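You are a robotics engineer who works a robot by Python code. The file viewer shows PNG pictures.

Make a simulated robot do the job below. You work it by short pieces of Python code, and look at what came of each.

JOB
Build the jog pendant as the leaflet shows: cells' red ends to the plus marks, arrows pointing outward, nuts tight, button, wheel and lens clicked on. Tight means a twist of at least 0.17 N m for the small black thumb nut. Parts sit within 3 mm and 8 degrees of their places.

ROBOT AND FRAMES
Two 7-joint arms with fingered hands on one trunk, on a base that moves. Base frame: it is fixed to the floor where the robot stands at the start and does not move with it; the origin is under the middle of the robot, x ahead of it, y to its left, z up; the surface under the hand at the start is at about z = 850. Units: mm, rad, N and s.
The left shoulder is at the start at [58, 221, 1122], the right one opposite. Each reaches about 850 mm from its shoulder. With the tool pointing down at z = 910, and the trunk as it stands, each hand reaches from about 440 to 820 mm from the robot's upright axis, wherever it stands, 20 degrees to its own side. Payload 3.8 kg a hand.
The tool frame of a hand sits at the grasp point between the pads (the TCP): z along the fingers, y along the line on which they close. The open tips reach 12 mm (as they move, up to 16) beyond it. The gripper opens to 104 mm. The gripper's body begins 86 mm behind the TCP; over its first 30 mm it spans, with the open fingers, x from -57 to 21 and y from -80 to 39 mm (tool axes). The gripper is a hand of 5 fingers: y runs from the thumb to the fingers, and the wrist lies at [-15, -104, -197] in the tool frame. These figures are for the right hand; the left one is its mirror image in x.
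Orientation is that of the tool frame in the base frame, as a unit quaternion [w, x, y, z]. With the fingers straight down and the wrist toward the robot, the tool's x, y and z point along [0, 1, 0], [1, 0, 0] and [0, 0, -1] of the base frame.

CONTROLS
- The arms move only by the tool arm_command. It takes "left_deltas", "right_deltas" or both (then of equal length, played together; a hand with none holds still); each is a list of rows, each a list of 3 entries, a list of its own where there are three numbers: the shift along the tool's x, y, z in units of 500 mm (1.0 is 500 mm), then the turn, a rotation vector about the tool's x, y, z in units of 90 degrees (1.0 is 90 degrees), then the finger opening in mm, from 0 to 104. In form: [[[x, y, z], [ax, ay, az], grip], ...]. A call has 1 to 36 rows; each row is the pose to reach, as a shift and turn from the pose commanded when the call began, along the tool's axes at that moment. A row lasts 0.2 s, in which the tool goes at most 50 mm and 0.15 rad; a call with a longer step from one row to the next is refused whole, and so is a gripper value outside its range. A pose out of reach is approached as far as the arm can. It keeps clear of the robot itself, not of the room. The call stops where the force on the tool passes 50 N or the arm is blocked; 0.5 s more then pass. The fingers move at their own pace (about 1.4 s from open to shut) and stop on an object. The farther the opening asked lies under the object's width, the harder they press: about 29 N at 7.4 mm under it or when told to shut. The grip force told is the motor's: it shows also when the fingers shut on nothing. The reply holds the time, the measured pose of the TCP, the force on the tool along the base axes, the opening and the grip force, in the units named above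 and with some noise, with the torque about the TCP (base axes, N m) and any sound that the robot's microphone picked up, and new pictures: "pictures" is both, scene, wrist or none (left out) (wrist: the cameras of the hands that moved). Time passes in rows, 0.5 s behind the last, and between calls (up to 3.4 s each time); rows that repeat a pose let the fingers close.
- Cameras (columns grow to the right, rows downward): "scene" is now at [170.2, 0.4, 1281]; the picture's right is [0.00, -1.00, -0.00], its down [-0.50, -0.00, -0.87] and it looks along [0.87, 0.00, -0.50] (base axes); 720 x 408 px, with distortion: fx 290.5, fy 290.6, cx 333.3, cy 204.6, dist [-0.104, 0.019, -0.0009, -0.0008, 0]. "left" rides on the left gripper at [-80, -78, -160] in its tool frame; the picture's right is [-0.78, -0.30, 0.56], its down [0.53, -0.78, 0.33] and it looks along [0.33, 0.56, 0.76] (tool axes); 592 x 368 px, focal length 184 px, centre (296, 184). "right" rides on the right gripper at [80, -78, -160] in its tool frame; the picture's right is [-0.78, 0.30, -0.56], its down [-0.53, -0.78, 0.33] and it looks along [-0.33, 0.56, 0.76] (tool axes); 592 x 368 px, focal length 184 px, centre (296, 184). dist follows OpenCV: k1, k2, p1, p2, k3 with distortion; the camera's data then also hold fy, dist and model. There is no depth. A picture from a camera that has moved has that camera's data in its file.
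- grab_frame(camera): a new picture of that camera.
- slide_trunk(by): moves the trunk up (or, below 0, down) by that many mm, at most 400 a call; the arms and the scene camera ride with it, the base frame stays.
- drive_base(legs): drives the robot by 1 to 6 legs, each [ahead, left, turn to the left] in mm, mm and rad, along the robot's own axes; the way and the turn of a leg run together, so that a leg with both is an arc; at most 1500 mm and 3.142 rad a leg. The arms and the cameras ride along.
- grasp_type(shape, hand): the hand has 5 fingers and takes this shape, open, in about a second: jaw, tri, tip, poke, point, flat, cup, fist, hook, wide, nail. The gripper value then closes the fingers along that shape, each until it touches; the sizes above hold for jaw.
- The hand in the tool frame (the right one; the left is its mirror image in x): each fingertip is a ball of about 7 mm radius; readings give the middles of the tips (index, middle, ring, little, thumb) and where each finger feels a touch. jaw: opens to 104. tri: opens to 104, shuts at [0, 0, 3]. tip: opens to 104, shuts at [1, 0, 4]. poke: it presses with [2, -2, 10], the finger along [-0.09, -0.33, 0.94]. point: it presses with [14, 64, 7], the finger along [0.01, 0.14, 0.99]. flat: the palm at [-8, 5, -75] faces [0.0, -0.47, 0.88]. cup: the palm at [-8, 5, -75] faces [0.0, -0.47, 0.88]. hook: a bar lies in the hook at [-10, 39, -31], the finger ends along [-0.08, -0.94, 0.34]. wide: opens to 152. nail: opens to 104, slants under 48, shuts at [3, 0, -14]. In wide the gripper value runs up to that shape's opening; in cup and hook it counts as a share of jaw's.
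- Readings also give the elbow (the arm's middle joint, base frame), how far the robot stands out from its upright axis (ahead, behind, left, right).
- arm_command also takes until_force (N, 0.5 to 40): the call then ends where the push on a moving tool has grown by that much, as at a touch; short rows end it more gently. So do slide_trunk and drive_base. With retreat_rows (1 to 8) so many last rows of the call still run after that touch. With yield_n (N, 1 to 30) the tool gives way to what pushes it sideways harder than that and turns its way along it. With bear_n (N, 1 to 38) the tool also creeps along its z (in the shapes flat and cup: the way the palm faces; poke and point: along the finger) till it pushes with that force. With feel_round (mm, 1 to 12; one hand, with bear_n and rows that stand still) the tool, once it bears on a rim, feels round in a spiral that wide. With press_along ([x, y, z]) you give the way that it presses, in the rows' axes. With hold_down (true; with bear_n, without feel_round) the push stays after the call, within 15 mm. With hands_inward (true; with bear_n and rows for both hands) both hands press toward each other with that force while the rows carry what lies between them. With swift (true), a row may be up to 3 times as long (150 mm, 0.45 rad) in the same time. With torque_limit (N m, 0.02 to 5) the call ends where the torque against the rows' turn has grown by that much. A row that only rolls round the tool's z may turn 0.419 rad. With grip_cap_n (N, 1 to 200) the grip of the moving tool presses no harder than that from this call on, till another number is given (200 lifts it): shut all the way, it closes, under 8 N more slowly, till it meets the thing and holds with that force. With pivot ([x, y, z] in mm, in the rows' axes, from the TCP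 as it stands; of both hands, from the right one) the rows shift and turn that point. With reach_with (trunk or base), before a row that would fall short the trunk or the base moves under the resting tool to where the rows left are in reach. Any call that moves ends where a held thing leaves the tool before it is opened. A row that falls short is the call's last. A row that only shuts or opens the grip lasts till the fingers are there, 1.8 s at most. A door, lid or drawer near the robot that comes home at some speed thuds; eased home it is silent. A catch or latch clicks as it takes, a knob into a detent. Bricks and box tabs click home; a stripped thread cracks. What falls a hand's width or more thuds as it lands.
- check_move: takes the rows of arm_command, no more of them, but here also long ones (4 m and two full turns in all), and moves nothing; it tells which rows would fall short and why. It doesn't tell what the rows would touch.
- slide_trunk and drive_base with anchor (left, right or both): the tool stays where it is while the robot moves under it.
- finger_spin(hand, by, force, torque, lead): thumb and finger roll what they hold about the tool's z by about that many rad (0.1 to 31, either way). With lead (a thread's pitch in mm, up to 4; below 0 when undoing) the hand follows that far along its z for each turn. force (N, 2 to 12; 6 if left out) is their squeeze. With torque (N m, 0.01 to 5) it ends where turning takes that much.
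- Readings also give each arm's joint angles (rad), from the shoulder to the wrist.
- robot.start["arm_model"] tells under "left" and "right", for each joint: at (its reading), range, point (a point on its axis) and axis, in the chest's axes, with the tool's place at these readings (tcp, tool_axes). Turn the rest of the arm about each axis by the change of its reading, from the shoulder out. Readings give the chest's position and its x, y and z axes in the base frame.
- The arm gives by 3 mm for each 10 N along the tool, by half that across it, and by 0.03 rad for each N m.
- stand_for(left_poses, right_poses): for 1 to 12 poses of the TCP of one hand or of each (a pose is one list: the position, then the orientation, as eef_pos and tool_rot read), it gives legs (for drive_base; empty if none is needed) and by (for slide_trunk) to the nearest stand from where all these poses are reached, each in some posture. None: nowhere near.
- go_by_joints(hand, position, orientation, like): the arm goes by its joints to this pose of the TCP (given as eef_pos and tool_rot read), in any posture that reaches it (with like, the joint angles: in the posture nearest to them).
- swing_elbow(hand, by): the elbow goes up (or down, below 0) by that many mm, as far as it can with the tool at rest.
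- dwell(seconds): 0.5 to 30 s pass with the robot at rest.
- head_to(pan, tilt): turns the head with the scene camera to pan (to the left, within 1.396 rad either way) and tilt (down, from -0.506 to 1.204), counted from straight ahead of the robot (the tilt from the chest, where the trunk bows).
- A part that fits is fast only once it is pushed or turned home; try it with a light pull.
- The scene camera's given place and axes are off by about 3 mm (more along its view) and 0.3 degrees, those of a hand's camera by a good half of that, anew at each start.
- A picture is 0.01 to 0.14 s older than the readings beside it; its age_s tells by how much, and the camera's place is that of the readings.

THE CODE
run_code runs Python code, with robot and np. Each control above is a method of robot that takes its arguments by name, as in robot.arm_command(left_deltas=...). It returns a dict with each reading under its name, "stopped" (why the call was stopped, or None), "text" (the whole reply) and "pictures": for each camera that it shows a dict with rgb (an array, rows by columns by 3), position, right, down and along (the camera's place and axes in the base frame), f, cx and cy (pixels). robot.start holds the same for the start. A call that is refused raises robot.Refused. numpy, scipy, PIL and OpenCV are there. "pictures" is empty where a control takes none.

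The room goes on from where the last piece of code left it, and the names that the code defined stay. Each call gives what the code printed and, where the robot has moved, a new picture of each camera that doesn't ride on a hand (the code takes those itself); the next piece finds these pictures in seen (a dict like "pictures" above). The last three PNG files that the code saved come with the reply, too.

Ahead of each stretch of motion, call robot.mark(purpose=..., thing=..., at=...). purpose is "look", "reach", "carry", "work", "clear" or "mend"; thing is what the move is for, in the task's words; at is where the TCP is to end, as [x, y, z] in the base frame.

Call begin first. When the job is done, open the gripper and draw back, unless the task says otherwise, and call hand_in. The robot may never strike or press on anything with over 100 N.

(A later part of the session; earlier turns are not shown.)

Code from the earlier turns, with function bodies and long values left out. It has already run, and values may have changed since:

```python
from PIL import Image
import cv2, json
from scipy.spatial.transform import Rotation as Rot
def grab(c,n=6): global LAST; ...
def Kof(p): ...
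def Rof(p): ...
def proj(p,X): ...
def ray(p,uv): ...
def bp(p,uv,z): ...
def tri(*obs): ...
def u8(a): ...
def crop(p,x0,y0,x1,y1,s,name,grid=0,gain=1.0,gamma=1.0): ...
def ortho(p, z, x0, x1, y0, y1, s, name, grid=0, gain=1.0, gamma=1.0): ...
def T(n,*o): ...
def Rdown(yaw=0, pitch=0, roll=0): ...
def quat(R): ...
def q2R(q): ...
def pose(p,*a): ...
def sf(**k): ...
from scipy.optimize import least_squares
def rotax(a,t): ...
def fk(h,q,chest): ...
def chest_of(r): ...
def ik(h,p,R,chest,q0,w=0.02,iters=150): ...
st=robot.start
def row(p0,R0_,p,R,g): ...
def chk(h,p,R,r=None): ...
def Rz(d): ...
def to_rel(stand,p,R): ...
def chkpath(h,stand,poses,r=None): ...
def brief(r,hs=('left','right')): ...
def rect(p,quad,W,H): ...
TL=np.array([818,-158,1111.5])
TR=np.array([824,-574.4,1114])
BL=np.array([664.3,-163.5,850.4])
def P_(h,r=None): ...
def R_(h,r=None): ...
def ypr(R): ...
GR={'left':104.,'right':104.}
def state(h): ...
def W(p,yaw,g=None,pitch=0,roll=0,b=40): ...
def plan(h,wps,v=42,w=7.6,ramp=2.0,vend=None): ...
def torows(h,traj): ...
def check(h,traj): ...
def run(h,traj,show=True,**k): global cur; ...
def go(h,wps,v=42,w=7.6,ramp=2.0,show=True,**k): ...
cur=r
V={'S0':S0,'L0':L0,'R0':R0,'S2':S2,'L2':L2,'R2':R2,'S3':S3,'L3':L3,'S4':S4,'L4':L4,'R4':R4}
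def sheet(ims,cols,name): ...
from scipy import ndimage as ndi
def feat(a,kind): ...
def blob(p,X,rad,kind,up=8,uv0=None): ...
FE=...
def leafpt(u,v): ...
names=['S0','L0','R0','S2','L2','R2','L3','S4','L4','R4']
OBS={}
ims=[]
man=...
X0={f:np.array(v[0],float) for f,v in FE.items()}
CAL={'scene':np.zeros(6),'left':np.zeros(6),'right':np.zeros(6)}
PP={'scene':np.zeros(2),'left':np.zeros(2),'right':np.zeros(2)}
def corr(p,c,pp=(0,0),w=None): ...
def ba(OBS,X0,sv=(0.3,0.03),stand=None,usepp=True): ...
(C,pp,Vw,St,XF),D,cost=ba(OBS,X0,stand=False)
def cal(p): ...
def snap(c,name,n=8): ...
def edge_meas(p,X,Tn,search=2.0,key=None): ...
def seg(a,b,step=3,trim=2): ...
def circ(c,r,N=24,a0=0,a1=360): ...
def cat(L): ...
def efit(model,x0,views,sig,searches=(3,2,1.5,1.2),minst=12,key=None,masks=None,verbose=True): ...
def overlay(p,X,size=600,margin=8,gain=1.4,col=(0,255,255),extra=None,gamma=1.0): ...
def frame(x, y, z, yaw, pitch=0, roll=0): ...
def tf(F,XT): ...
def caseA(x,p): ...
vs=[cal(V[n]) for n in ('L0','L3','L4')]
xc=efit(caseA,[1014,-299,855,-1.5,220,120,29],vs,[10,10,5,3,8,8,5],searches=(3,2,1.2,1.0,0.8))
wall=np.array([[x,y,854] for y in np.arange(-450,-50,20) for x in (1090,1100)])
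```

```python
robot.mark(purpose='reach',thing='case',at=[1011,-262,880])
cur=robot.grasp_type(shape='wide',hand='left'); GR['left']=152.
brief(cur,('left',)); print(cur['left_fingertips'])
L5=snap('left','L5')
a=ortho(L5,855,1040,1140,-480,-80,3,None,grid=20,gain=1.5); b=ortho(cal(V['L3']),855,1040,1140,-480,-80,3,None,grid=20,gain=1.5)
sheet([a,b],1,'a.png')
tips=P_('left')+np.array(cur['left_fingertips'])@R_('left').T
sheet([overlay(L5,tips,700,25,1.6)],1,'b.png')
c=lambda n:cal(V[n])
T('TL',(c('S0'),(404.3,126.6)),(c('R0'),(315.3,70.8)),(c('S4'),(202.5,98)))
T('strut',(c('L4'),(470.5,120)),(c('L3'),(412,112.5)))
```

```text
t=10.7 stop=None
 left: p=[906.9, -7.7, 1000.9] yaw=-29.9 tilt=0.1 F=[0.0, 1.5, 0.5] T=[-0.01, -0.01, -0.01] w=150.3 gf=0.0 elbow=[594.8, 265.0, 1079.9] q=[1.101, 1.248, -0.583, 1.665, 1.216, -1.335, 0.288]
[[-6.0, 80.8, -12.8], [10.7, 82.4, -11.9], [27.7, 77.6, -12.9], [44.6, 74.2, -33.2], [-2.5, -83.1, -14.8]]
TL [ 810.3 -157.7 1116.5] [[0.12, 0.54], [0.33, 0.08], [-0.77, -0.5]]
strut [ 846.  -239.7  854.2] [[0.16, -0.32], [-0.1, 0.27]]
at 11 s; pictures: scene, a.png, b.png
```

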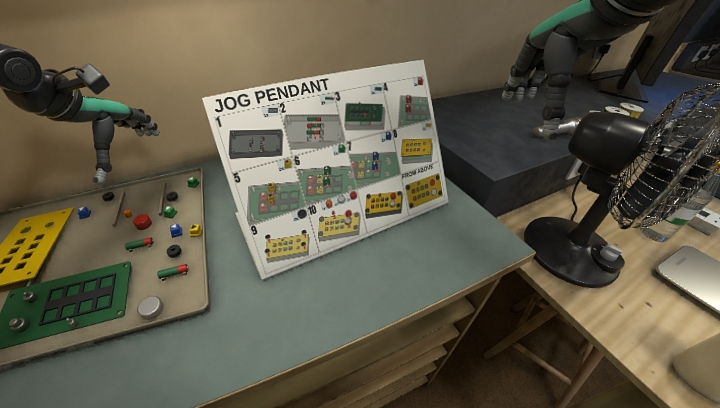

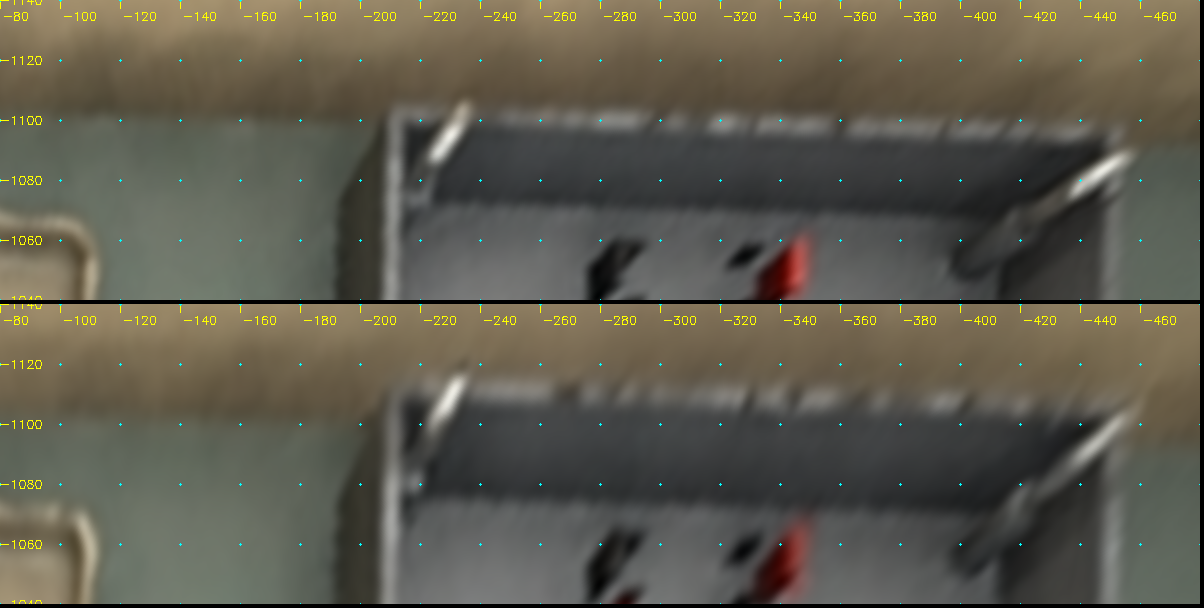

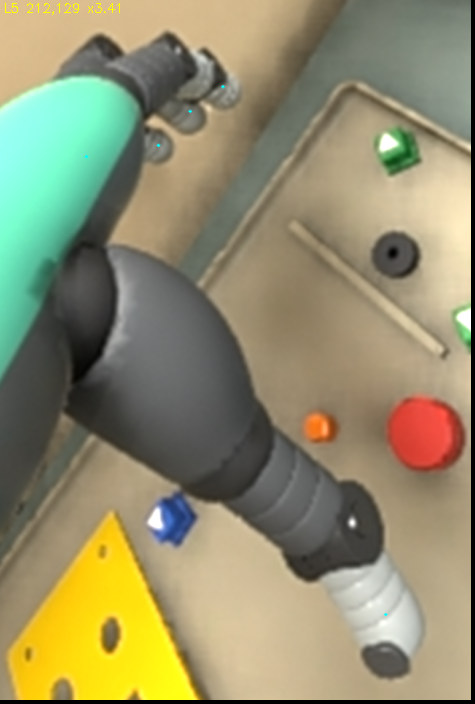

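```python
for i in range(5):
    p=robot.grab_frame(camera='left')['pictures']['left']; print(p['position'],p['along'],p['right'])
for n in ('L4','L5'): print(n,V[n]['position'],V[n]['along']*100,V[n]['right']*100)
p=V['L5']; Rt=R_('left'); print('cam in tool',Rt.T@(p['position']-P_('left')),(Rof(p)@Rt).round(4).tolist())
p=V['L0']; Rt=R_('left',st); print('cam in tool',Rt.T@(p['position']-P_('left',st)),(Rof(p)@Rt).round(4).tolist())
p=V['R0']; Rt=R_('right',st); print('cam in tool',Rt.T@(p['position']-P_('right',st)),(Rof(p)@Rt).round(4).tolist())
print(robot.start['pictures'].keys())
rr=robot.check_move(left_deltas=[[[0,0,0],[0,0,0],128]]); print(rr['text'], rr.keys())
```

```text
[ 800.1  -37.7 1160.2] [ 0.65  0.01 -0.76] [-0.64 -0.53 -0.56]
[ 800.1  -37.7 1160.2] [ 0.65  0.01 -0.76] [-0.64 -0.53 -0.56]
[ 800.1  -37.7 1160.2] [ 0.65  0.01 -0.76] [-0.64 -0.53 -0.56]
[ 800.1  -37.7 1160.2] [ 0.65  0.01 -0.76] [-0.64 -0.53 -0.56]
[ 800.1  -37.7 1160.2] [ 0.65  0.01 -0.76] [-0.64 -0.53 -0.56]
L4 [ 802.5  -37.3 1159.1] [ 64.83   1.46 -76.12] [-64.29 -52.52 -55.76]
L5 [ 800.1  -37.7 1160.2] [ 64.92   1.3  -76.05] [-64.24 -52.59 -55.74]
cam in tool [ -78.97  -77.47 -159.51] [[-0.7771, -0.2953, 0.5558], [0.5336, -0.7773, 0.3332], [0.3336, 0.5556, 0.7616]]
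cam in tool [ -80.1  -77.4 -160.4] [[-0.7766, -0.2964, 0.5559], [0.5341, -0.7778, 0.3314], [0.3342, 0.5542, 0.7624]]
cam in tool [  79.56  -76.99 -159.08] [[-0.7741, 0.2971, -0.559], [-0.5361, -0.7774, 0.329], [-0.3368, 0.5543, 0.7611]]
dict_keys(['scene', 'right', 'left'])
every row is in reach
left fingertips at the last pose, as now bent (base frame): [[974.0, -53.0, 1014.0], [984.0, -39.0, 1013.0], [989.0, -22.0, 1014.0], [994.0, -6.0, 1034.0], [834.0, 32.0, 1016.0]] dict_keys(['stopped', 'text', 'every row is in reach', 'left fingertips at the last pose, as now bent (base frame)', 'pictures'])
at 11 s; pictures: scene
```

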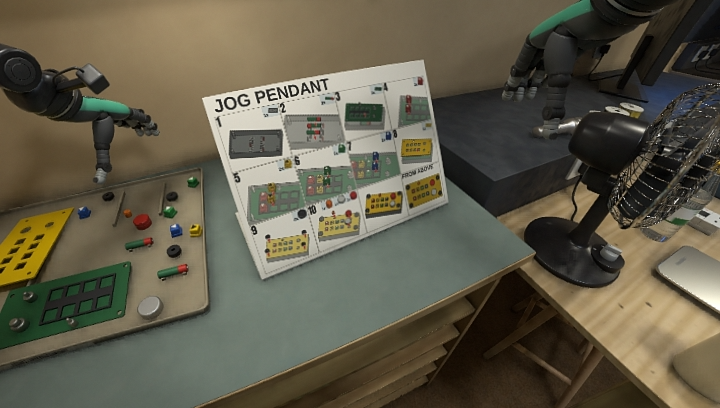

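```python
for f in ('button','nut2','yBig','ySm','hFR','lens'):
    X,rad,kind=FE[f]
    o=[]
    for n in ('L4','L5'):
        b=blob(c(n),XF[f],rad,kind)
        o.append(None if b is None or not b['ok'] else (b['uv']-proj(c(n),XF[f])).round(2))
    print(f,o)
ZT=854.
TLc=np.array([810,-157.7,1116.5]);BLc=np.array([659,-163,854.]);WV=np.array([6,-416,0.])
uu,vv=np.meshgrid(np.linspace(0,1,45),np.linspace(0,1,35))
LEAF=BLc+uu.reshape(-1,1)*WV+vv.reshape(-1,1)*(TLc-BLc)
strut=np.array([[a,-240-t,z] for t in (0,250) for z in np.arange(854,1100,10) for a in np.arange(659+(z-854)*0.575,848-(z-854)*0.15,10)])
from scipy.spatial import cKDTree
LT=cKDTree(np.vstack([LEAF,strut]))
def handpts(h,g):
    sx=1 if h=='right' else -1; y=g/2+7
    S=[([0,-y,0],8),([0,-y-3,-30],12),([5,-42,-75],25),([6,y,0],8),([-11,y,0],8),([-28,y,0],8),([-43,y,-20],8),([6,y+6,-30],10),([-45,y+5,-45],10),([8,max(y-15,25),-70],12),([-45,max(y-15,25),-75],12),([-18,0,-105],40),([-18,-45,-135],42),([-15,-72,-155],48),([-15,-104,-197],52),([80,-78,-160],12),([90,-95,-183],27)]
    return np.array([np.array(s[0])*[sx,1,1] for s in S],float),np.array([s[1] for s in S],float)
def clear(h,traj,held=None,verbose=True):
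    q=np.array(cur[h+'_joint angles']); ch=chest_of(cur); out=[]
    for t in traj:
        R=Rdown(*t[3:6]); q,e,a,pts=ik(h,t[:3],R,ch,q)
        H,Hr=handpts(h,t[6]); H=t[:3]+H@R.T
        s=np.linspace(0,1,8)[:,None]; F=np.vstack([pts[5]+s*(pts[3]-pts[5]),pts[3]+s*(pts[1]-pts[3])]); Fr=np.r_[np.linspace(42,45,7),62,[60]*8]
        dl=lambda X,r:(LT.query(X)[0]-r).min()
        A=np.vstack([H,F]);Ar=np.r_[Hr,Fr]
        o=[dl(H,Hr),dl(F,Fr),(1101+(A[:,1]+140)*0.0275-A[:,0]-Ar).min(),(497-0.0275*A[:,0]-A[:,1]-Ar).min(),(H[:,2]-Hr).min()-ZT,e]
        if held is not None:
            Y=t[:3]+held@R.T; o+=[dl(Y,0),(1101+(Y[:,1]+140)*0.0275-Y[:,0]).min(),Y[:,2].min()-ZT]
        out.append(o)
    out=np.array(out)
    if verbose: print('min clear: leaf-hand, leaf-arm, backwall, leftwall, table, [ikerr max], held: leaf, wall, table',out.min(0).round(0),'ikmax',out[:,5].max().round(1),'argmin',out.argmin(0),'n',len(traj),'elbow end',pts[3].round(0))
    return out
wps=[W([985,-150,935],-3,140,0,-30)]
tr=plan('left',wps); clear('left',tr); print(check('left',tr))
tr2=plan('left',wps+[W([1003,-225,900],-1.6,140,0,-30),W([1003,-262,868],-1.6,140,0,-30)]); print(clear('left',tr2).round(0)[-8:]); print(check('left',tr2))
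```

```text
button [array([-0.19,  0.15]), array([ 0.54, -0.1 ])]
nut2 [array([-0.07,  0.03]), array([ 0.64, -0.18])]
yBig [array([ 0.11, -0.02]), array([ 0.69, -0.04])]
ySm [array([ 0.02, -0.01]), array([ 0.62, -0.12])]
hFR [array([-0.07, -0.06]), array([ 1.06, -0.09])]
lens [array([ 1.31, -2.24]), array([ 0.98, -0.02])]
min clear: leaf-hand, leaf-arm, backwall, leftwall, table, [ikerr max], held: leaf, wall, table [ 58. 105.  22. 162.  59.   0.] ikmax 0.0 argmin [5 7 7 0 7 0] n 8 elbow end [ 631.  159. 1021.]
every row is in reach
min clear: leaf-hand, leaf-arm, backwall, leftwall, table, [ikerr max], held: leaf, wall, table [ 58.  47.   2. 162.  -8.   0.] ikmax 0.0 argmin [ 5 10 10  0 10  0] n 11 elbow end [ 639.   50. 1015.]
[[ 63. 140.  49. 212.  97.   0.]
 [ 58. 126.  38. 229.  83.   0.]
 [ 58. 113.  29. 246.  69.   0.]
 [ 59.  94.  19. 272.  52.   0.]
 [ 65.  79.   9. 305.  36.   0.]
 [ 65.  63.   3. 337.  16.   0.]
 [ 69.  51.   2. 347.  -2.   0.]
 [ 67.  47.   2. 347.  -8.   0.]]
every row is in reach
at 11 s; pictures: scene
```

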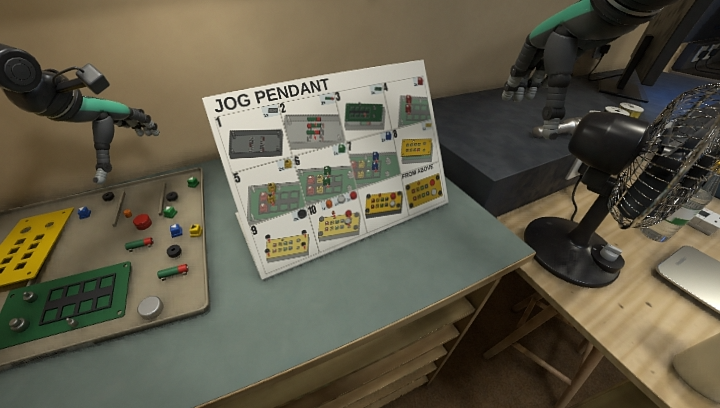

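```python
wps=[W([960,-70,965],-12,146,0,-14,b=60),W([995,-170,922],-1.6,140,0,-23)]
tr2=plan('left',wps+[W([1003,-225,895],-1.6,140,0,-23),W([1003,-252,873],-1.6,140,0,-23)]); clear('left',tr2); print(check('left',tr2))
r=go('left',wps); print(cur['left_fingertips'], ypr(R_('left')))
L6=snap('left','L6')
crop(L6,0,0,592,368,2.4,'b.png',gain=1.3,grid=40)
```

```text
min clear: leaf-hand, leaf-arm, backwall, leftwall, table, [ikerr max], held: leaf, wall, table [ 52.  35.   2. 162.   0.   0.] ikmax 0.0 argmin [4 9 9 0 9 0] n 10 elbow end [ 642.   44. 1026.]
every row is in reach
t=12.8 stop=None
 left: p=[996.4, -169.8, 921.5] yaw=-1.7 tilt=22.9 F=[-0.1, 0.1, -0.7] T=[-0.04, 0.02, -0.04] w=141.5 gf=0.0 elbow=[640.6, 121.9, 1025.4] q=[1.201, 0.703, -0.682, 1.176, 0.803, -1.122, 0.864]
 EXTRA: left joints allow a turn about the tool's z of: [1.222, -1.047]
[[-6.2, 73.3, -7.9], [11.2, 76.2, -8.6], [27.5, 77.1, -12.4], [44.0, 72.0, -31.5], [-0.2, -71.7, -6.1]] [ -1.64   0.08 -22.92]
at 13 s; pictures: scene, b.png
```

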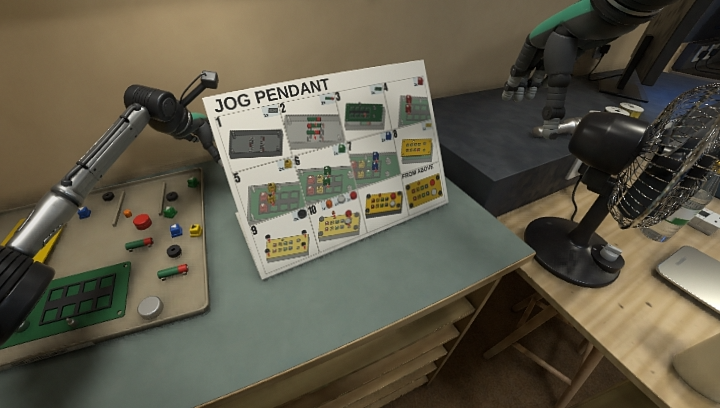

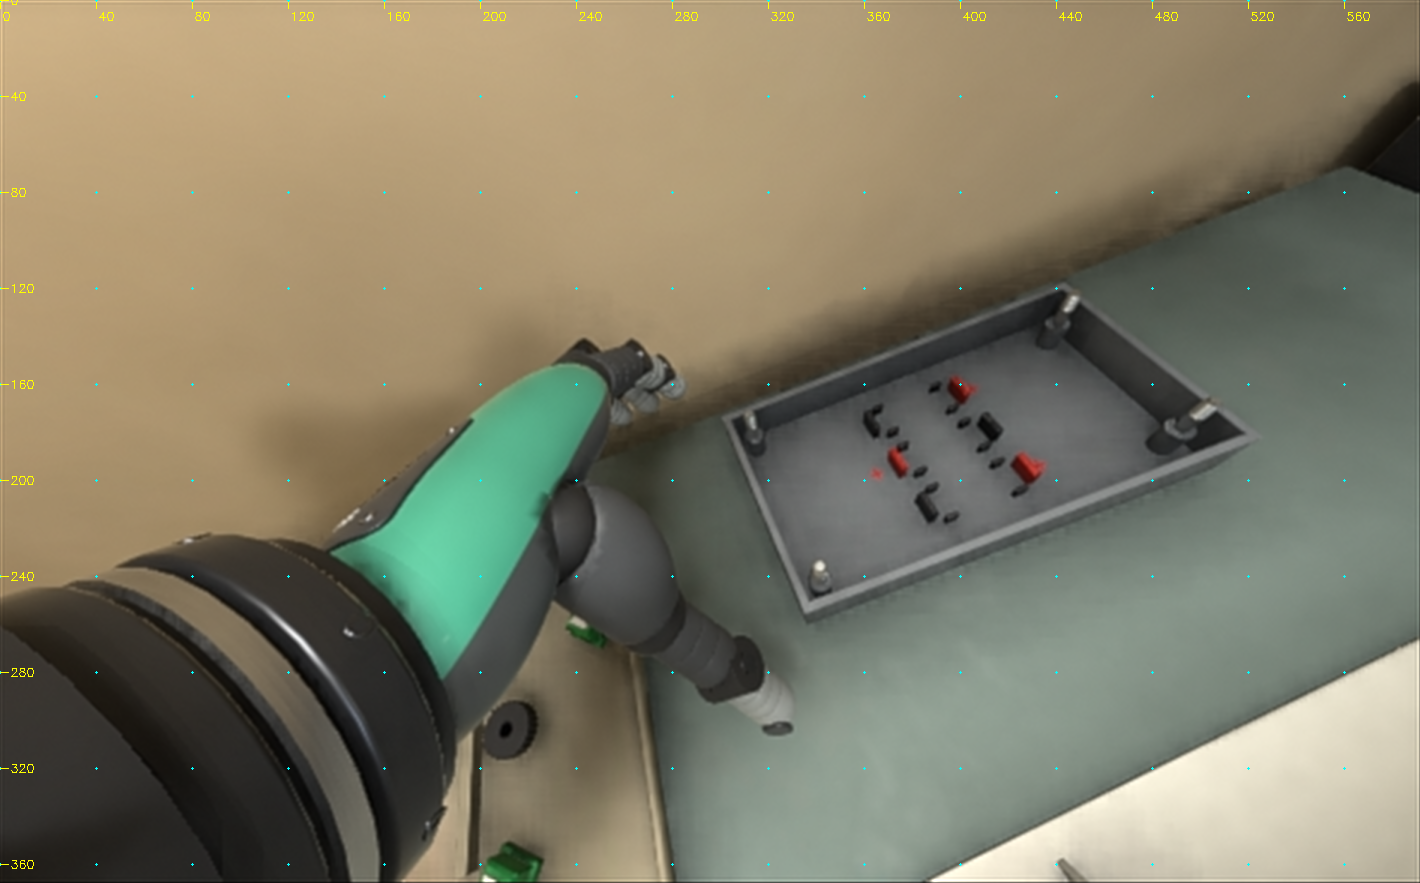

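```python
def caseB(x,p):
    cx,cy,z,yaw,L,Wd,H,t=x; a,b=L/2,Wd/2; F=frame(cx,cy,z,yaw); cc=F[1].T@(p['position']-F[0])
    E=[]
    for sx in (-1,1):
        vis=sx*cc[0]>a
        E.append(seg([sx*a,-b,H],[sx*a,b,H],(20,))); E.append(seg([sx*(a-t),-b+t,H],[sx*(a-t),b-t,H],(20,)))
        E.append(seg([sx*a,-b,0],[sx*a,b,0],(20,)) if sx==-1 else seg([sx*(a-t),-b+25,t],[sx*(a-t),b-20,t],(20,)))
    for sy in (-1,1):
        E.append(seg([-a,sy*b,H],[a,sy*b,H],(30,))); E.append(seg([-a+t,sy*(b-t),H],[a-t,sy*(b-t),H],(30,)))
        E.append(seg([-a,sy*b,0],[a,sy*b,0],(30,)) if sy==-1 else seg([-a+20,sy*(b-t),t],[a-20,sy*(b-t),t],(30,)))
    return tf(F,cat(E))
xc=efit(caseB,[1009.8,-298.4,855,-1.57,218.5,118.5,30,3],[c('L4'),L6],[4,4,3,1,3,3,2,1],searches=(1.5,1.2,1.0,0.8))
xc6=efit(caseB,xc,[L6],[4,4,.3,1,.2,.2,.2,.1],searches=(1.2,1.0,0.8))
sheet([overlay(L6,caseB(xc,L6)[0],1400,10,1.7)],1,'a.png')
ortho(L6,xc[2],1060,1130,-640,-130,2.7,'b.png',grid=20,gain=1.5)
```

```text
fit [1011.96 -300.57  850.45   -1.58  218.31  117.61   31.44   -0.06] sd [0.11 0.11 0.25 0.03 0.16 0.17 0.24 0.05] [('L4', 239, 0.08), ('L6', 232, 0.16)]
fit [1012.01 -300.29  848.75   -1.6   218.21  117.84   33.56   -0.02] sd [0.15 0.18 0.44 0.04 0.3  0.19 0.26 0.05] [('L6', 220, 0.06)]
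at 13 s; pictures: a.png, b.png
```

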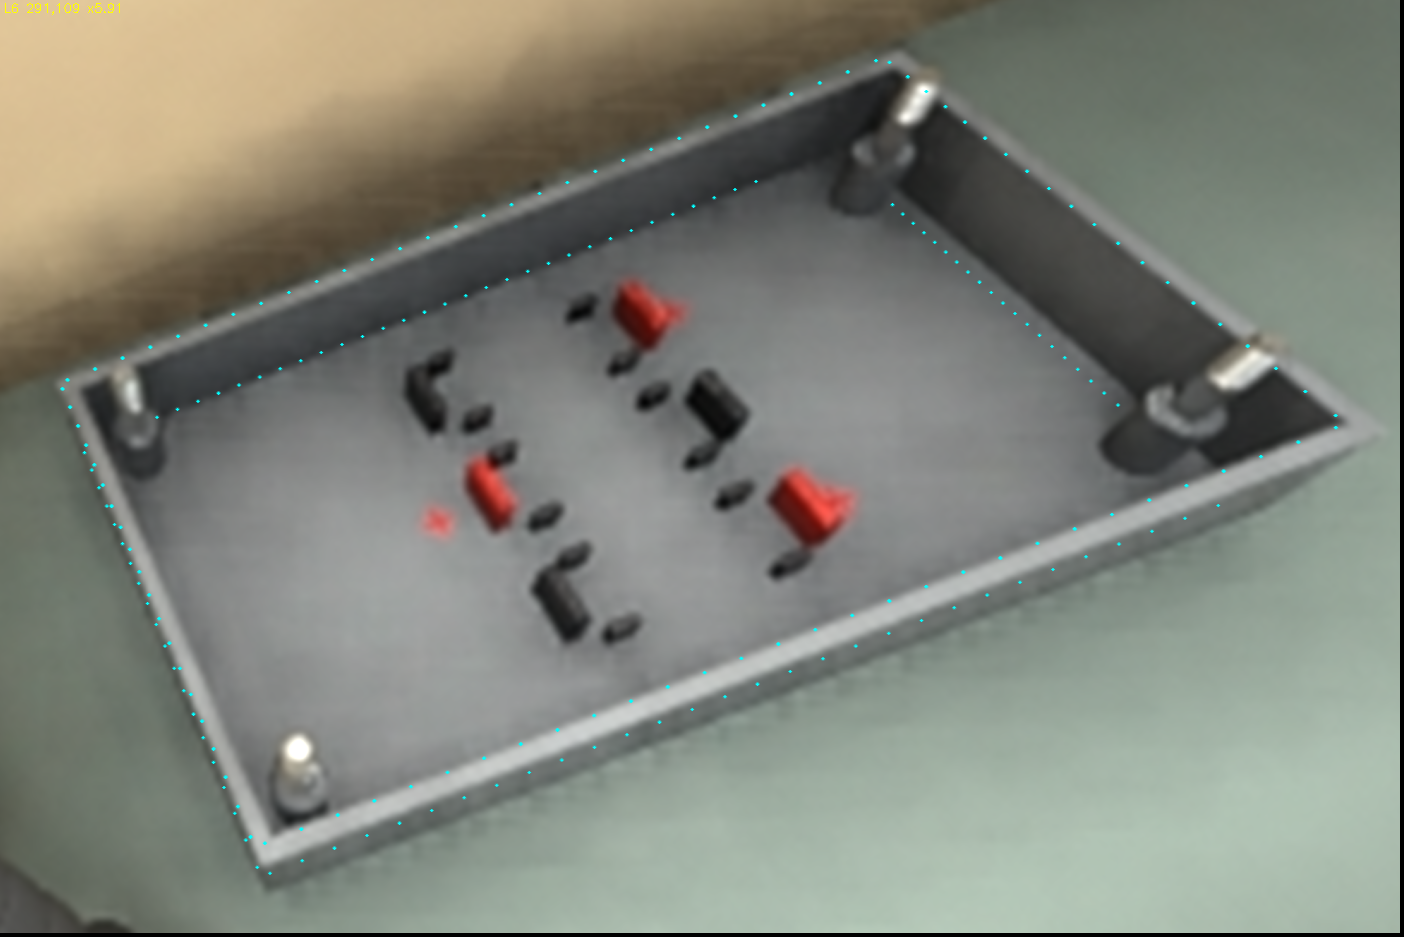

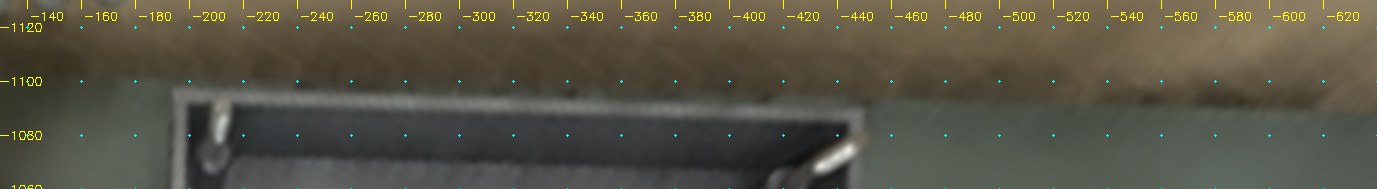

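```python
open('/workdir/runs/start0/rf.py','w').write('''
import numpy as np, cv2
def prism(poly,z0,z1,mat,name,top=None,grp=1):
    P=np.array(poly,float); Q=P if top is None else np.array(top,float); n=len(P)
    A=np.c_[P,np.full(n,z0)]; B=np.c_[Q,np.full(n,z1)]
    F=[(B,mat,name+'t',None),(A[::-1],mat,name+'b',None)]
    for i in range(n):
        j=(i+1)%n; F.append((np.array([A[i],A[j],B[j],B[i]]),mat,name+'s%d'%(i//grp),None))
    return F
def rectp(u,v,a,b): return np.array([[u-a/2,v-b/2],[u+a/2,v-b/2],[u+a/2,v+b/2],[u-a/2,v+b/2]])
def circp(u,v,r,n=24):
    t=np.arange(n)*2*np.pi/n; r=r*(1+(np.pi/n)**2/3); return np.c_[u+r*np.cos(t),v+r*np.sin(t)]
def box(u,v,a,b,z0,z1,mat,name): return prism(rectp(u,v,a,b),z0,z1,mat,name)
def cyl(u,v,r,z0,z1,mat,name,n=24,r1=None,grp=3): return prism(circp(u,v,r,n),z0,z1,mat,name,None if r1 is None else circp(u,v,r1,n),grp)
def decal(poly,z,mat,name): P=np.array(poly,float); return [(np.c_[P,np.full(len(P),z+0.02)],mat,name,None)]
def hole(poly,z1,z0,mat,name,mat2):
    P=np.array(poly,float); T=np.c_[P,np.full(len(P),z1+0.02)]
    return [(T,mat,name+'w',None),(T+[0,0,0.02],mat2,name+'h',np.c_[P,np.full(len(P),z0)])]
def place(F,Fr):
    o,R=Fr; return [(v@R.T+o,m,g,None if e is None else e@R.T+o) for v,m,g,e in F]
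def pin(p):
    if 'pin' not in p:
        a=p['rgb'].astype(np.float32)
        if 'dist' in p:
            K=np.array([[p['f'],0,p['cx']],[0,p['fy'],p['cy']],[0,0,1.]])
            m1,m2=cv2.initUndistortRectifyMap(K,np.array(p['dist']),None,K,(a.shape[1],a.shape[0]),cv2.CV_32FC1)
            a=cv2.remap(a,m1,m2,cv2.INTER_LANCZOS4)
        p['pin']=a
    return p['pin']
def pj(p,X):
    c=(X-p['position'])@np.array([p['right'],p['down'],p['along']]).T
    return np.stack([p['f']*c[:,0]/c[:,2]+p['cx'],p.get('fy',p['f'])*c[:,1]/c[:,2]+p['cy']],1),c
def render(p,F,roi,ss,gid):
    x0,y0,x1,y1=roi; W=(x1-x0)*ss;H=(y1-y0)*ss
    I=np.zeros((H,W),np.int16); Z=np.zeros((H,W),np.float32)
    xs=((x0-0.5+(np.arange(W)+.5)/ss-p['cx'])/p['f']).astype(np.float32); ys=((y0-0.5+(np.arange(H)+.5)/ss-p['cy'])/p.get('fy',p['f'])).astype(np.float32)
    for v,m,g,e in F:
        uv,c=pj(p,v)
        if c[:,2].min()<5: continue
        a_=c[1]-c[0]; b_=c[len(c)//2 if len(c)>4 else 2]-c[0]
        n=np.array([a_[1]*b_[2]-a_[2]*b_[1],a_[2]*b_[0]-a_[0]*b_[2],a_[0]*b_[1]-a_[1]*b_[0]]); d=n@c[0]
        if d>=-1e-9: continue
        if e is not None:
            ar,uv=cv2.intersectConvexConvex(uv.astype(np.float32),pj(p,e)[0].astype(np.float32))
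            if uv is None or len(uv)<3: continue
            uv=uv.reshape(-1,2).astype(float)
        q=(uv-[x0-0.5,y0-0.5])*ss-0.5
        i0=max(int(np.ceil(q[:,1].min())),0);i1=min(int(np.floor(q[:,1].max()))+1,H); j0=max(int(np.ceil(q[:,0].min())),0);j1=min(int(np.floor(q[:,0].max()))+1,W)
        if i1<=i0 or j1<=j0: continue
        yy=np.arange(i0,i1)[:,None]; qa=q;qb=np.roll(q,-1,0); dy=qb[:,1]-qa[:,1]; dy[np.abs(dy)<1e-9]=1e-9
        t=(yy-qa[:,1])/dy; xx=qa[:,0]+t*(qb[:,0]-qa[:,0]); ok=(t>=0)&(t<=1)
        lo=np.where(ok,xx,1e9).min(1); hi=np.where(ok,xx,-1e9).max(1); J=np.arange(j0,j1)
        iz=(np.float32(n[0]/d)*xs[None,j0:j1])+(np.float32(n[1]/d)*ys[i0:i1,None]+np.float32(n[2]/d))
        Zs=Z[i0:i1,j0:j1]; M=(J>=lo[:,None])&(J<=hi[:,None])&(iz>Zs)
        Zs[M]=iz[M]; I[i0:i1,j0:j1][M]=gid[(m,g)]
    return I
class View:
    def __init__(s,p,F,mask=None,ss=None,blur=0.55,hp=3.0,margin=4,band=3,focus=None):
        s.p=p; a=pin(p); uv=np.vstack([pj(p,f[0])[0] for f in (focus or F)])
        lo=np.maximum(np.floor(uv.min(0))-margin,0).astype(int); hi=np.minimum(np.ceil(uv.max(0))+margin+1,[a.shape[1],a.shape[0]]).astype(int)
        s.roi=(lo[0],lo[1],hi[0],hi[1]); s.img=a[lo[1]:hi[1],lo[0]:hi[0]].copy(); s.h,s.w=s.img.shape[:2]
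        s.ss=ss or int(np.clip(np.sqrt(250000/(s.h*s.w)),4,10)); s.blur=blur; s.hp=hp
        s.gid={}
        for f in F: s.gid.setdefault((f[1],f[2]),len(s.gid)+1)
        mats=sorted({k[0] for k in s.gid}); s.G=len(s.gid)+1; s.Mm=np.zeros((s.G,len(mats)+1)); s.Mm[0,-1]=1
        for k,i in s.gid.items(): s.Mm[i,mats.index(k[0])]=1
        s.valid=np.ones((s.h,s.w),np.float32)
        if mask is not None: s.valid*=~mask[lo[1]:hi[1],lo[0]:hi[0]]
        s.band=band; s.w8=None
        s.vn=cv2.GaussianBlur(s.valid,(0,0),hp)+1e-6 if hp else None
        s.y=s.high(s.img)
        s.pix=(np.arange(s.h*s.ss)[:,None]//s.ss*s.w+np.arange(s.w*s.ss)[None]//s.ss)
    def high(s,a):
        if not s.hp: return a
        return a-cv2.GaussianBlur(a*s.valid[...,None],(0,0),s.hp).reshape(a.shape)/s.vn[...,None]
    def cover(s,F):
        I=render(s.p,F,s.roi,s.ss,s.gid); s.I=I
        return (np.bincount((s.pix*s.G+I).ravel(),minlength=s.h*s.w*s.G).reshape(s.h,s.w,s.G)/s.ss**2).astype(np.float32)
    def colours(s,F,extra=0):
        C=s.cover(F); b=np.hypot(s.blur,extra); s.b=b; s.ex=extra
        used=np.flatnonzero(C.sum((0,1))>0); Cb=np.dstack([cv2.GaussianBlur(np.ascontiguousarray(C[...,used[i:i+4]]),(0,0),b).reshape(s.h,s.w,-1) for i in range(0,len(used),4)])
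        Ch=np.dstack([s.high(np.ascontiguousarray(Cb[...,i:i+4])) for i in range(0,len(used),4)])
        edge=(C.max(2)<0.999).astype(np.uint8); k=2*(s.band+int(extra))+1
        s.m=cv2.dilate(edge,np.ones((k,k),np.uint8)).astype(np.float32)*s.valid
        s.yy=cv2.GaussianBlur(s.y,(0,0),extra) if extra else s.y
        w=s.m.ravel().copy(); A=Ch.reshape(-1,len(used)); A=np.c_[A@s.Mm[used],A]; A0=Cb.reshape(-1,len(used)); A0=np.c_[A0@s.Mm[used],A0]
        y=s.yy.reshape(-1,3); y0=s.img.reshape(-1,3); nm=s.Mm.shape[1]
        for it in range(3):
            N=(A*w[:,None]).T@A+0.03*(A0*w[:,None]).T@A0+np.diag(np.r_[[1e-4]*nm,[0.05]*len(used)])
            x=np.linalg.solve(N,(A*w[:,None]).T@y+0.03*(A0*w[:,None]).T@y0)
            e=np.linalg.norm(A@x-y,axis=1); sc=max(np.percentile(e[s.m.ravel()>0],80),3); w=s.m.ravel()/(1+(e/sc)**2)
        s.col=s.Mm@x[:nm]; s.col[used]+=x[nm:]; s.col=s.col.astype(np.float32); s.sw=np.sqrt(w).reshape(s.h,s.w,1)/sc; s.sc=sc
    def syn(s,F):
        I=render(s.p,F,s.roi,s.ss,s.gid)
        return cv2.GaussianBlur(cv2.resize(s.col[I],(s.w,s.h),interpolation=cv2.INTER_AREA),(0,0),s.b)
    def res(s,F): return ((s.high(s.syn(F))-s.yy)*s.sw)[s.m>0].ravel()
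    def show(s,F,size=450,gain=1.3,synth=False):
        k=size/max(s.h,s.w); W,H=int(s.w*k),int(s.h*k)
        a=np.clip(cv2.resize(s.img*(0.6+0.4*s.valid[...,None]),(W,H),interpolation=cv2.INTER_LANCZOS4)*gain,0,255).astype(np.uint8)
        kk=int(np.ceil(k)); I=cv2.resize(render(s.p,F,s.roi,kk,s.gid),(W,H),interpolation=cv2.INTER_NEAREST)
        e=np.zeros((H,W),bool); e[1:]|=I[1:]!=I[:-1]; e[:,1:]|=I[:,1:]!=I[:,:-1]
        b=a.copy(); b[e]=(0.45*b[e]+0.55*np.array([0,255,255])).astype(np.uint8)
        cv2.putText(b,s.p.get('name',''),(3,12),0,0.42,(255,255,0),1)
        return np.hstack([a,b]) if synth else b
def rfit(model,x0,sig,views,step=None,masks=None,extras=(1.5,0.8,0,0,0),focus=None,verbose=True,**kw):
    x0=np.array(x0,float); x=x0.copy(); sig=np.array(sig,float); free=np.flatnonzero(sig>0)
    step=np.full(len(x),0.25) if step is None else np.array(step,float)
    Vs=[View(p,model(x,p),None if not masks else masks.get(p['name']),focus=None if focus is None else focus(x,p),**kw) for p in views]
    for ex in extras:
        Js=[];rs=[]
        for v in Vs:
            F=model(x,v.p); v.colours(F,ex); r=v.res(F); J=np.zeros((len(r),len(free)),np.float32)
            for k,i in enumerate(free):
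                d=np.zeros(len(x)); d[i]=step[i]
                J[:,k]=(v.res(model(x+d,v.p))-v.res(model(x-d,v.p)))/(2*step[i])
            Js.append(J);rs.append(r)
        J=np.vstack(Js).astype(float)*0.8; r=np.concatenate(rs)*0.8
        N=J.T@J+np.diag(1/sig[free]**2); dx=-np.linalg.solve(N,J.T@r+(x-x0)[free]/sig[free]**2)
        x[free]+=1.4*dx
    sd=np.zeros(len(x)); sd[free]=np.sqrt(np.diag(np.linalg.inv(N)))
    if verbose: print('rfit',np.round(x,2).tolist(),'\\n  last step',np.abs(dx).max().round(2),'sd',sd[free].round(2).tolist(),'res',[round(float(v.sc),1) for v in Vs])
    return x,Vs
''')
import sys,importlib; sys.path.insert(0,'/workdir/runs/start0'); import rf; importlib.reload(rf)
from rf import prism,box,cyl,decal,hole,place,rfit,rectp,circp
def q6(u,v): return (291+u/5.91,109+v/5.91)
def q4(u,v): return (305+(u-694)/4.18,-10+v/4.18)
for n,a,b in [('FL',(55,380),(775,505)),('NL',(262,866),(995,557)),('NR',(1385,432),(1303,78)),('FR',(897,50),(1020,123)),('NLb',(270,890),(1005,598)),('plus',(438,521),(968,433)),('sNL',(298,745),(968,500)),('sFL',(123,372),(797,468)),('sFR',(925,82),(1035,118)),('sNR',(1262,350),(1233,90)),('bossNR',(1185,410),(1231,138)),('redL',(490,495),(980,402)),('redFR',(640,315),(990,298)),('redNR',(805,507),(1111,298)),('g1',(620,630),(1072,400)),('g2',(790,565),(1121,325)),('g3',(733,495),(1080,323))]:
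    T(n,(L6,q6(*a)),(c('L4'),q4(*b)))
```

```text
FL [1073.8 -192.2  883.4] [[0.06, 0.06], [-0.06, -0.01]]
NL [ 952.5 -189.4  883.9] [[-0.22, -0.14], [0.17, -0.05]]
NR [ 945.4 -402.   889.9] [[-1.39, 0.2], [0.55, -0.76]]
FR [1068.5 -414.5  882. ] [[-0.6, 0.03], [0.33, -0.32]]
NLb [ 953.8 -189.4  853.5] [[-1.09, -0.66], [0.88, -0.24]]
plus [1011.4 -260.4  860.2] [[-0.92, -0.42], [0.71, -0.25]]
sNL [ 967.3 -203.1  898.3] [[-1.12, -0.64], [0.84, -0.25]]
sFL [1060.8 -206.2  895.5] [[-0.56, -0.5], [0.52, 0.02]]
sFR [1046.4 -394.6  898.1] [[-0.96, 0.08], [0.49, -0.52]]
sNR [ 965.1 -393.3  896.4] [[-1.36, 0.2], [0.55, -0.75]]
bossNR [ 964.3 -390.   879.8] [[-0.79, 0.07], [0.36, -0.43]]
redL [1009.3 -271.   868.1] [[-1.05, -0.42], [0.77, -0.32]]
redFR [1035.5 -325.6  869.8] [[-0.99, -0.26], [0.68, -0.38]]
redNR [ 978.5 -324.3  869.7] [[-0.91, -0.14], [0.54, -0.41]]
g1 [ 972.  -279.2  863.1] [[-0.99, -0.31], [0.67, -0.37]]
g2 [ 970.5 -316.6  863.9] [[-1.24, -0.22], [0.75, -0.55]]
g3 [ 988.7 -317.1  864.1] [[-1.02, -0.2], [0.64, -0.44]]
at 13 s; pictures: none, as the robot has not moved
```

```python
for n,a,b in [('cFL',(55,380),(775,505)),('cNL',(262,866),(995,557)),('cNR',(1385,432),(1303,78)),('cFR',(897,50),(1020,123)),('cNLb',(270,890),(1005,598)),('g1',(620,630),(1072,400)),('g3',(733,495),(1080,323))]:
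    OBS[('L6',n)]=np.array(q6(*a)); OBS[('L4',n)]=np.array(q4(*b)); X0[n]=tri((L6,q6(*a)),(c('L4'),q4(*b)))[0]
FE.update({'plus':([1011,-260,860],4,'red'),'redL':([1009.3,-271,867],7,'red'),'redFR':([1035.5,-325.6,869],7,'red')})
ims=[]
for n,fs in {'L5':['button','nut2','yBig','ySm','hFR','lens','yq1','yq2','plus','redL'],'L6':['nut2','plus','redL'],'L4':['plus','redL'],'L3':['plus','redL']}.items():
    for f in fs:
        X=XF.get(f,np.array(FE[f][0],float)); X0.setdefault(f,X); b=blob(c(n),X,FE[f][1],FE[f][2])
        if b is not None:
            ims.append(b['vis'])
            if b['ok']: OBS[(n,f)]=b['uv']
for k in ('cFL','cNL','cNR','cFR','cNLb','g1','g3','foot'): OBS[('L5',k)]=None
# L5 shares the pose of L4: carry the hand picks over by patch matching
def match(pa,uva,pb,uvb,r=6):
    g=np.arange(-r,r+.01,0.5); mx,my=np.meshgrid(g,g); f=lambda p,u:cv2.remap(p['rgb'].astype(np.float32),(mx+u[0]).astype(np.float32),(my+u[1]).astype(np.float32),cv2.INTER_CUBIC)
    A=f(pa,uva); A=(A-A.mean())/A.std()
    def e(u): B=f(pb,u); return ((B-B.mean())/B.std()-A).ravel()
    return least_squares(lambda d:e(np.array(uvb)+d-1000),[1000.,1000.],diff_step=2e-4).x-1000+uvb
for k in ('cFL','cNL','cNR','cFR','cNLb','g1','g3','foot'): OBS[('L5',k)]=match(V['L4'],OBS[('L4',k)],V['L5'],OBS[('L4',k)])
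print([(OBS[('L5',k)]-OBS[('L4',k)]).round(2).tolist() for k in ('cFL','cNL','cNR','cFR','cNLb','g1','g3','foot')])
sheet(ims,20,'a.png')
(C,pp,Vw,St,XF),D,cost=ba(OBS,X0,sv=(0.5,0.06),stand=False)
print('cost',cost,C,pp); print({n:round(float(np.sqrt(np.mean(np.square(list(D[n].values()))))),2) for n in D})
print({n:Vw[n].round(2).tolist() for n in Vw})
print({f:XF[f].round(1).tolist() for f in XF})
```

```text
[[-0.18, 0.35], [-0.53, 0.32], [-0.98, 0.99], [-0.54, 0.99], [-0.4, 0.31], [-0.53, 0.36], [-0.58, 0.64], [-0.92, -0.01]]
cost 67.5293919287378 {'scene': array([ 0.12, -0.86,  1.55, -0.28, -0.21,  0.06]), 'left': array([ 1.21, -0.07, -2.65,  0.24, -0.08, -0.09]), 'right': array([-0.2 , -0.43, -0.37, -0.05, -0.01, -0.03])} {'scene': array([-0.17, -0.04]), 'left': array([ 0.31, -0.12]), 'right': array([-0.42,  0.08])}
{'L0': 0.12, 'L2': 0.05, 'L3': 0.12, 'L4': 0.12, 'L5': 0.12, 'L6': 0.35, 'R0': 0.09, 'R2': 0.04, 'R4': 0.1, 'S0': 0.12, 'S2': 0.08, 'S4': 0.08}
{'L0': [-0.05, -0.01, 0.26, 0.02, 0.02, -0.03], 'L2': [-0.03, -0.03, -0.65, 0.02, -0.01, 0.04], 'L3': [0.59, 0.28, 0.26, 0.02, -0.0, -0.06], 'L4': [0.21, -0.3, -0.71, -0.01, -0.03, 0.01], 'L5': [-0.48, 0.03, -0.23, 0.02, 0.04, -0.03], 'L6': [-0.01, 0.02, 1.25, -0.04, -0.03, 0.05], 'R0': [0.2, 0.06, -0.11, 0.01, -0.01, -0.02], 'R2': [-0.27, 0.45, 0.03, 0.03, 0.02, 0.04], 'R4': [0.02, -0.73, 0.06, -0.06, -0.0, -0.02], 'S0': [0.09, 0.05, 0.28, 0.01, -0.02, 0.02], 'S2': [0.04, -0.01, -0.12, -0.01, 0.01, -0.01], 'S4': [-0.12, -0.09, -0.11, -0.01, 0.01, -0.01]}
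{'hFR': [783.2, 56.0, 868.1], 'hNR': [691.7, 64.7, 859.2], 'hNL': [715.0, 256.0, 858.8], 'yBig': [994.1, 286.2, 862.9], 'ySm': [989.3, 236.3, 863.1], 'yq1': [952.5, 282.8, 865.8], 'yq2': [948.7, 244.7, 866.2], 'yq3': [925.1, 286.0, 867.2], 'yq4': [920.8, 247.1, 868.1], 'yq7': [868.8, 290.6, 871.7], 'yq8': [865.5, 252.8, 871.4], 'button': [898.8, 30.8, 866.3], 'lens': [946.9, 64.9, 863.1], 'nut1': [1035.3, 115.4, 864.7], 'nut2': [960.9, -31.5, 865.4], 'nut3': [783.8, -29.4, 865.0], 'nut4': [872.3, 368.8, 864.7], 'lfNut': [705.9, -259.9, 931.0], 'lfRed': [710.2, -361.6, 931.9], 'lfBtn': [702.3, -546.1, 906.2], 'foot': [852.4, -156.0, 854.6], 'cNLb': [954.0, -189.3, 855.5], 'cFL': [1072.8, -192.5, 885.1], 'cNL': [953.0, -190.1, 884.1], 'cNR': [946.4, -405.0, 888.1], 'cFR': [1067.7, -413.5, 883.5], 'g1': [972.2, -279.5, 863.9], 'g3': [988.9, -317.5, 864.5], 'plus': [1011.0, -260.4, 861.6], 'redL': [1009.5, -270.7, 870.3]}
at 13 s; pictures: a.png
```

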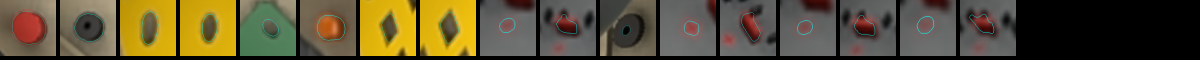

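```python
CAL.update(C); PP.update(pp)
CAMP={'left':np.array([-79.6,-77.6,-159.8]),'right':np.array([79.6,-77.6,-159.8])}
L6=c('L6')
def in_tool(p,uv,xt,h='left'):
    t,R=p['tool'][h]; o=R.T@(p['position']-t); d=R.T@ray(p,uv); return o+d*(xt-o[0])/d[0]
o=crop(L6,220,125,300,190,10,None,grid=10,gain=1.8)
t,R=L6['tool']['left']; tips=t+np.array(cur['left_fingertips'])@R.T
for q in proj(L6,tips): cv2.circle(o,(int((q[0]-220)*10),int((q[1]-125)*10)),3,(255,0,255),-1)
for y in (80,85,90,95):
    for z in np.arange(-70,5,4):
        q=proj(L6,t+R@np.array([-7,y,z])); cv2.circle(o,(int((q[0]-220)*10),int((q[1]-125)*10)),1,(255,255,0) if y%10 else (255,0,0),-1)
Image.fromarray(o).save('a.png')
ortho(L6,854.5,1060,1130,-640,-130,2.7,'b.png',grid=20,gain=1.5)
```

```text
at 13 s; pictures: a.png, b.png
```

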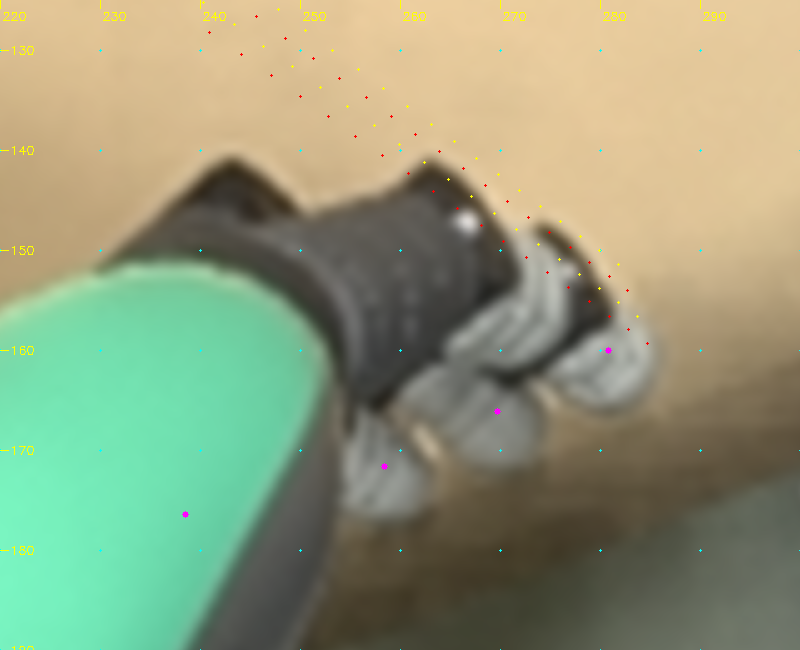

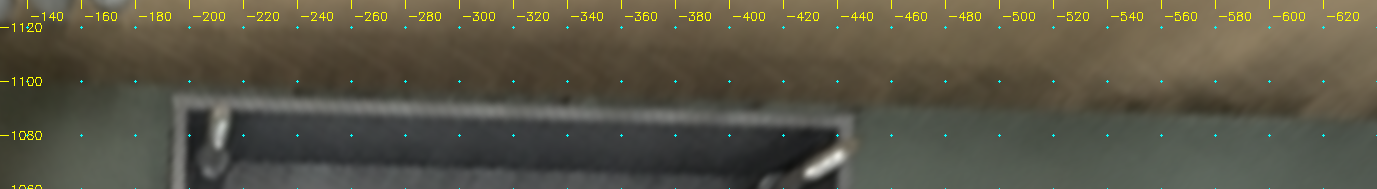

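```python
wps=[W([1005.8,-222,903],-1.55,140,3,-23,b=25),W([1005.5,-243,884],-1.55,140,3,-23)]
r=go('left',wps,v=25)
print(cur['left_fingertips'])
r=go('left',[W([1005.5,-252,869.5],-1.55,140,3,-23)],v=5,until_force=6)
print(cur['left_fingertips'])
L7=snap('left','L7')
crop(L7,200,60,520,330,4,'b.png',gain=1.5,grid=40)
```

```text
t=14.6 stop=None
 left: p=[1003.6, -243.6, 882.9] yaw=-2.8 tilt=23.3 F=[-0.5, -0.1, 0.7] T=[-0.01, -0.02, -0.01] w=140.1 gf=0.1 elbow=[640.3, 58.3, 1018.2] q=[1.246, 0.497, -0.749, 0.965, 0.653, -0.981, 0.916]
 EXTRA: left joints allow a turn about the tool's z of: [0.873, -0.698]
[[-6.0, 77.4, -8.8], [11.3, 76.9, -7.6], [27.5, 77.1, -12.4], [44.0, 72.0, -31.5], [0.2, -78.1, -9.5]]
t=17.0 stop=None
 left: p=[1007.5, -251.3, 870.7] yaw=-2.8 tilt=22.8 F=[0.2, 0.1, 0.5] T=[-0.02, -0.03, 0.05] w=140.2 gf=0.1 elbow=[640.5, 47.3, 1016.9] q=[1.253, 0.461, -0.757, 0.902, 0.635, -0.948, 0.909]
 EXTRA: left joints allow a turn about the tool's z of: [0.873, -0.698]
[[-6.0, 77.4, -8.8], [11.3, 76.9, -7.6], [27.5, 77.1, -12.4], [44.8, 73.6, -32.7], [0.2, -78.1, -9.5]]
at 17 s; pictures: scene, b.png
```

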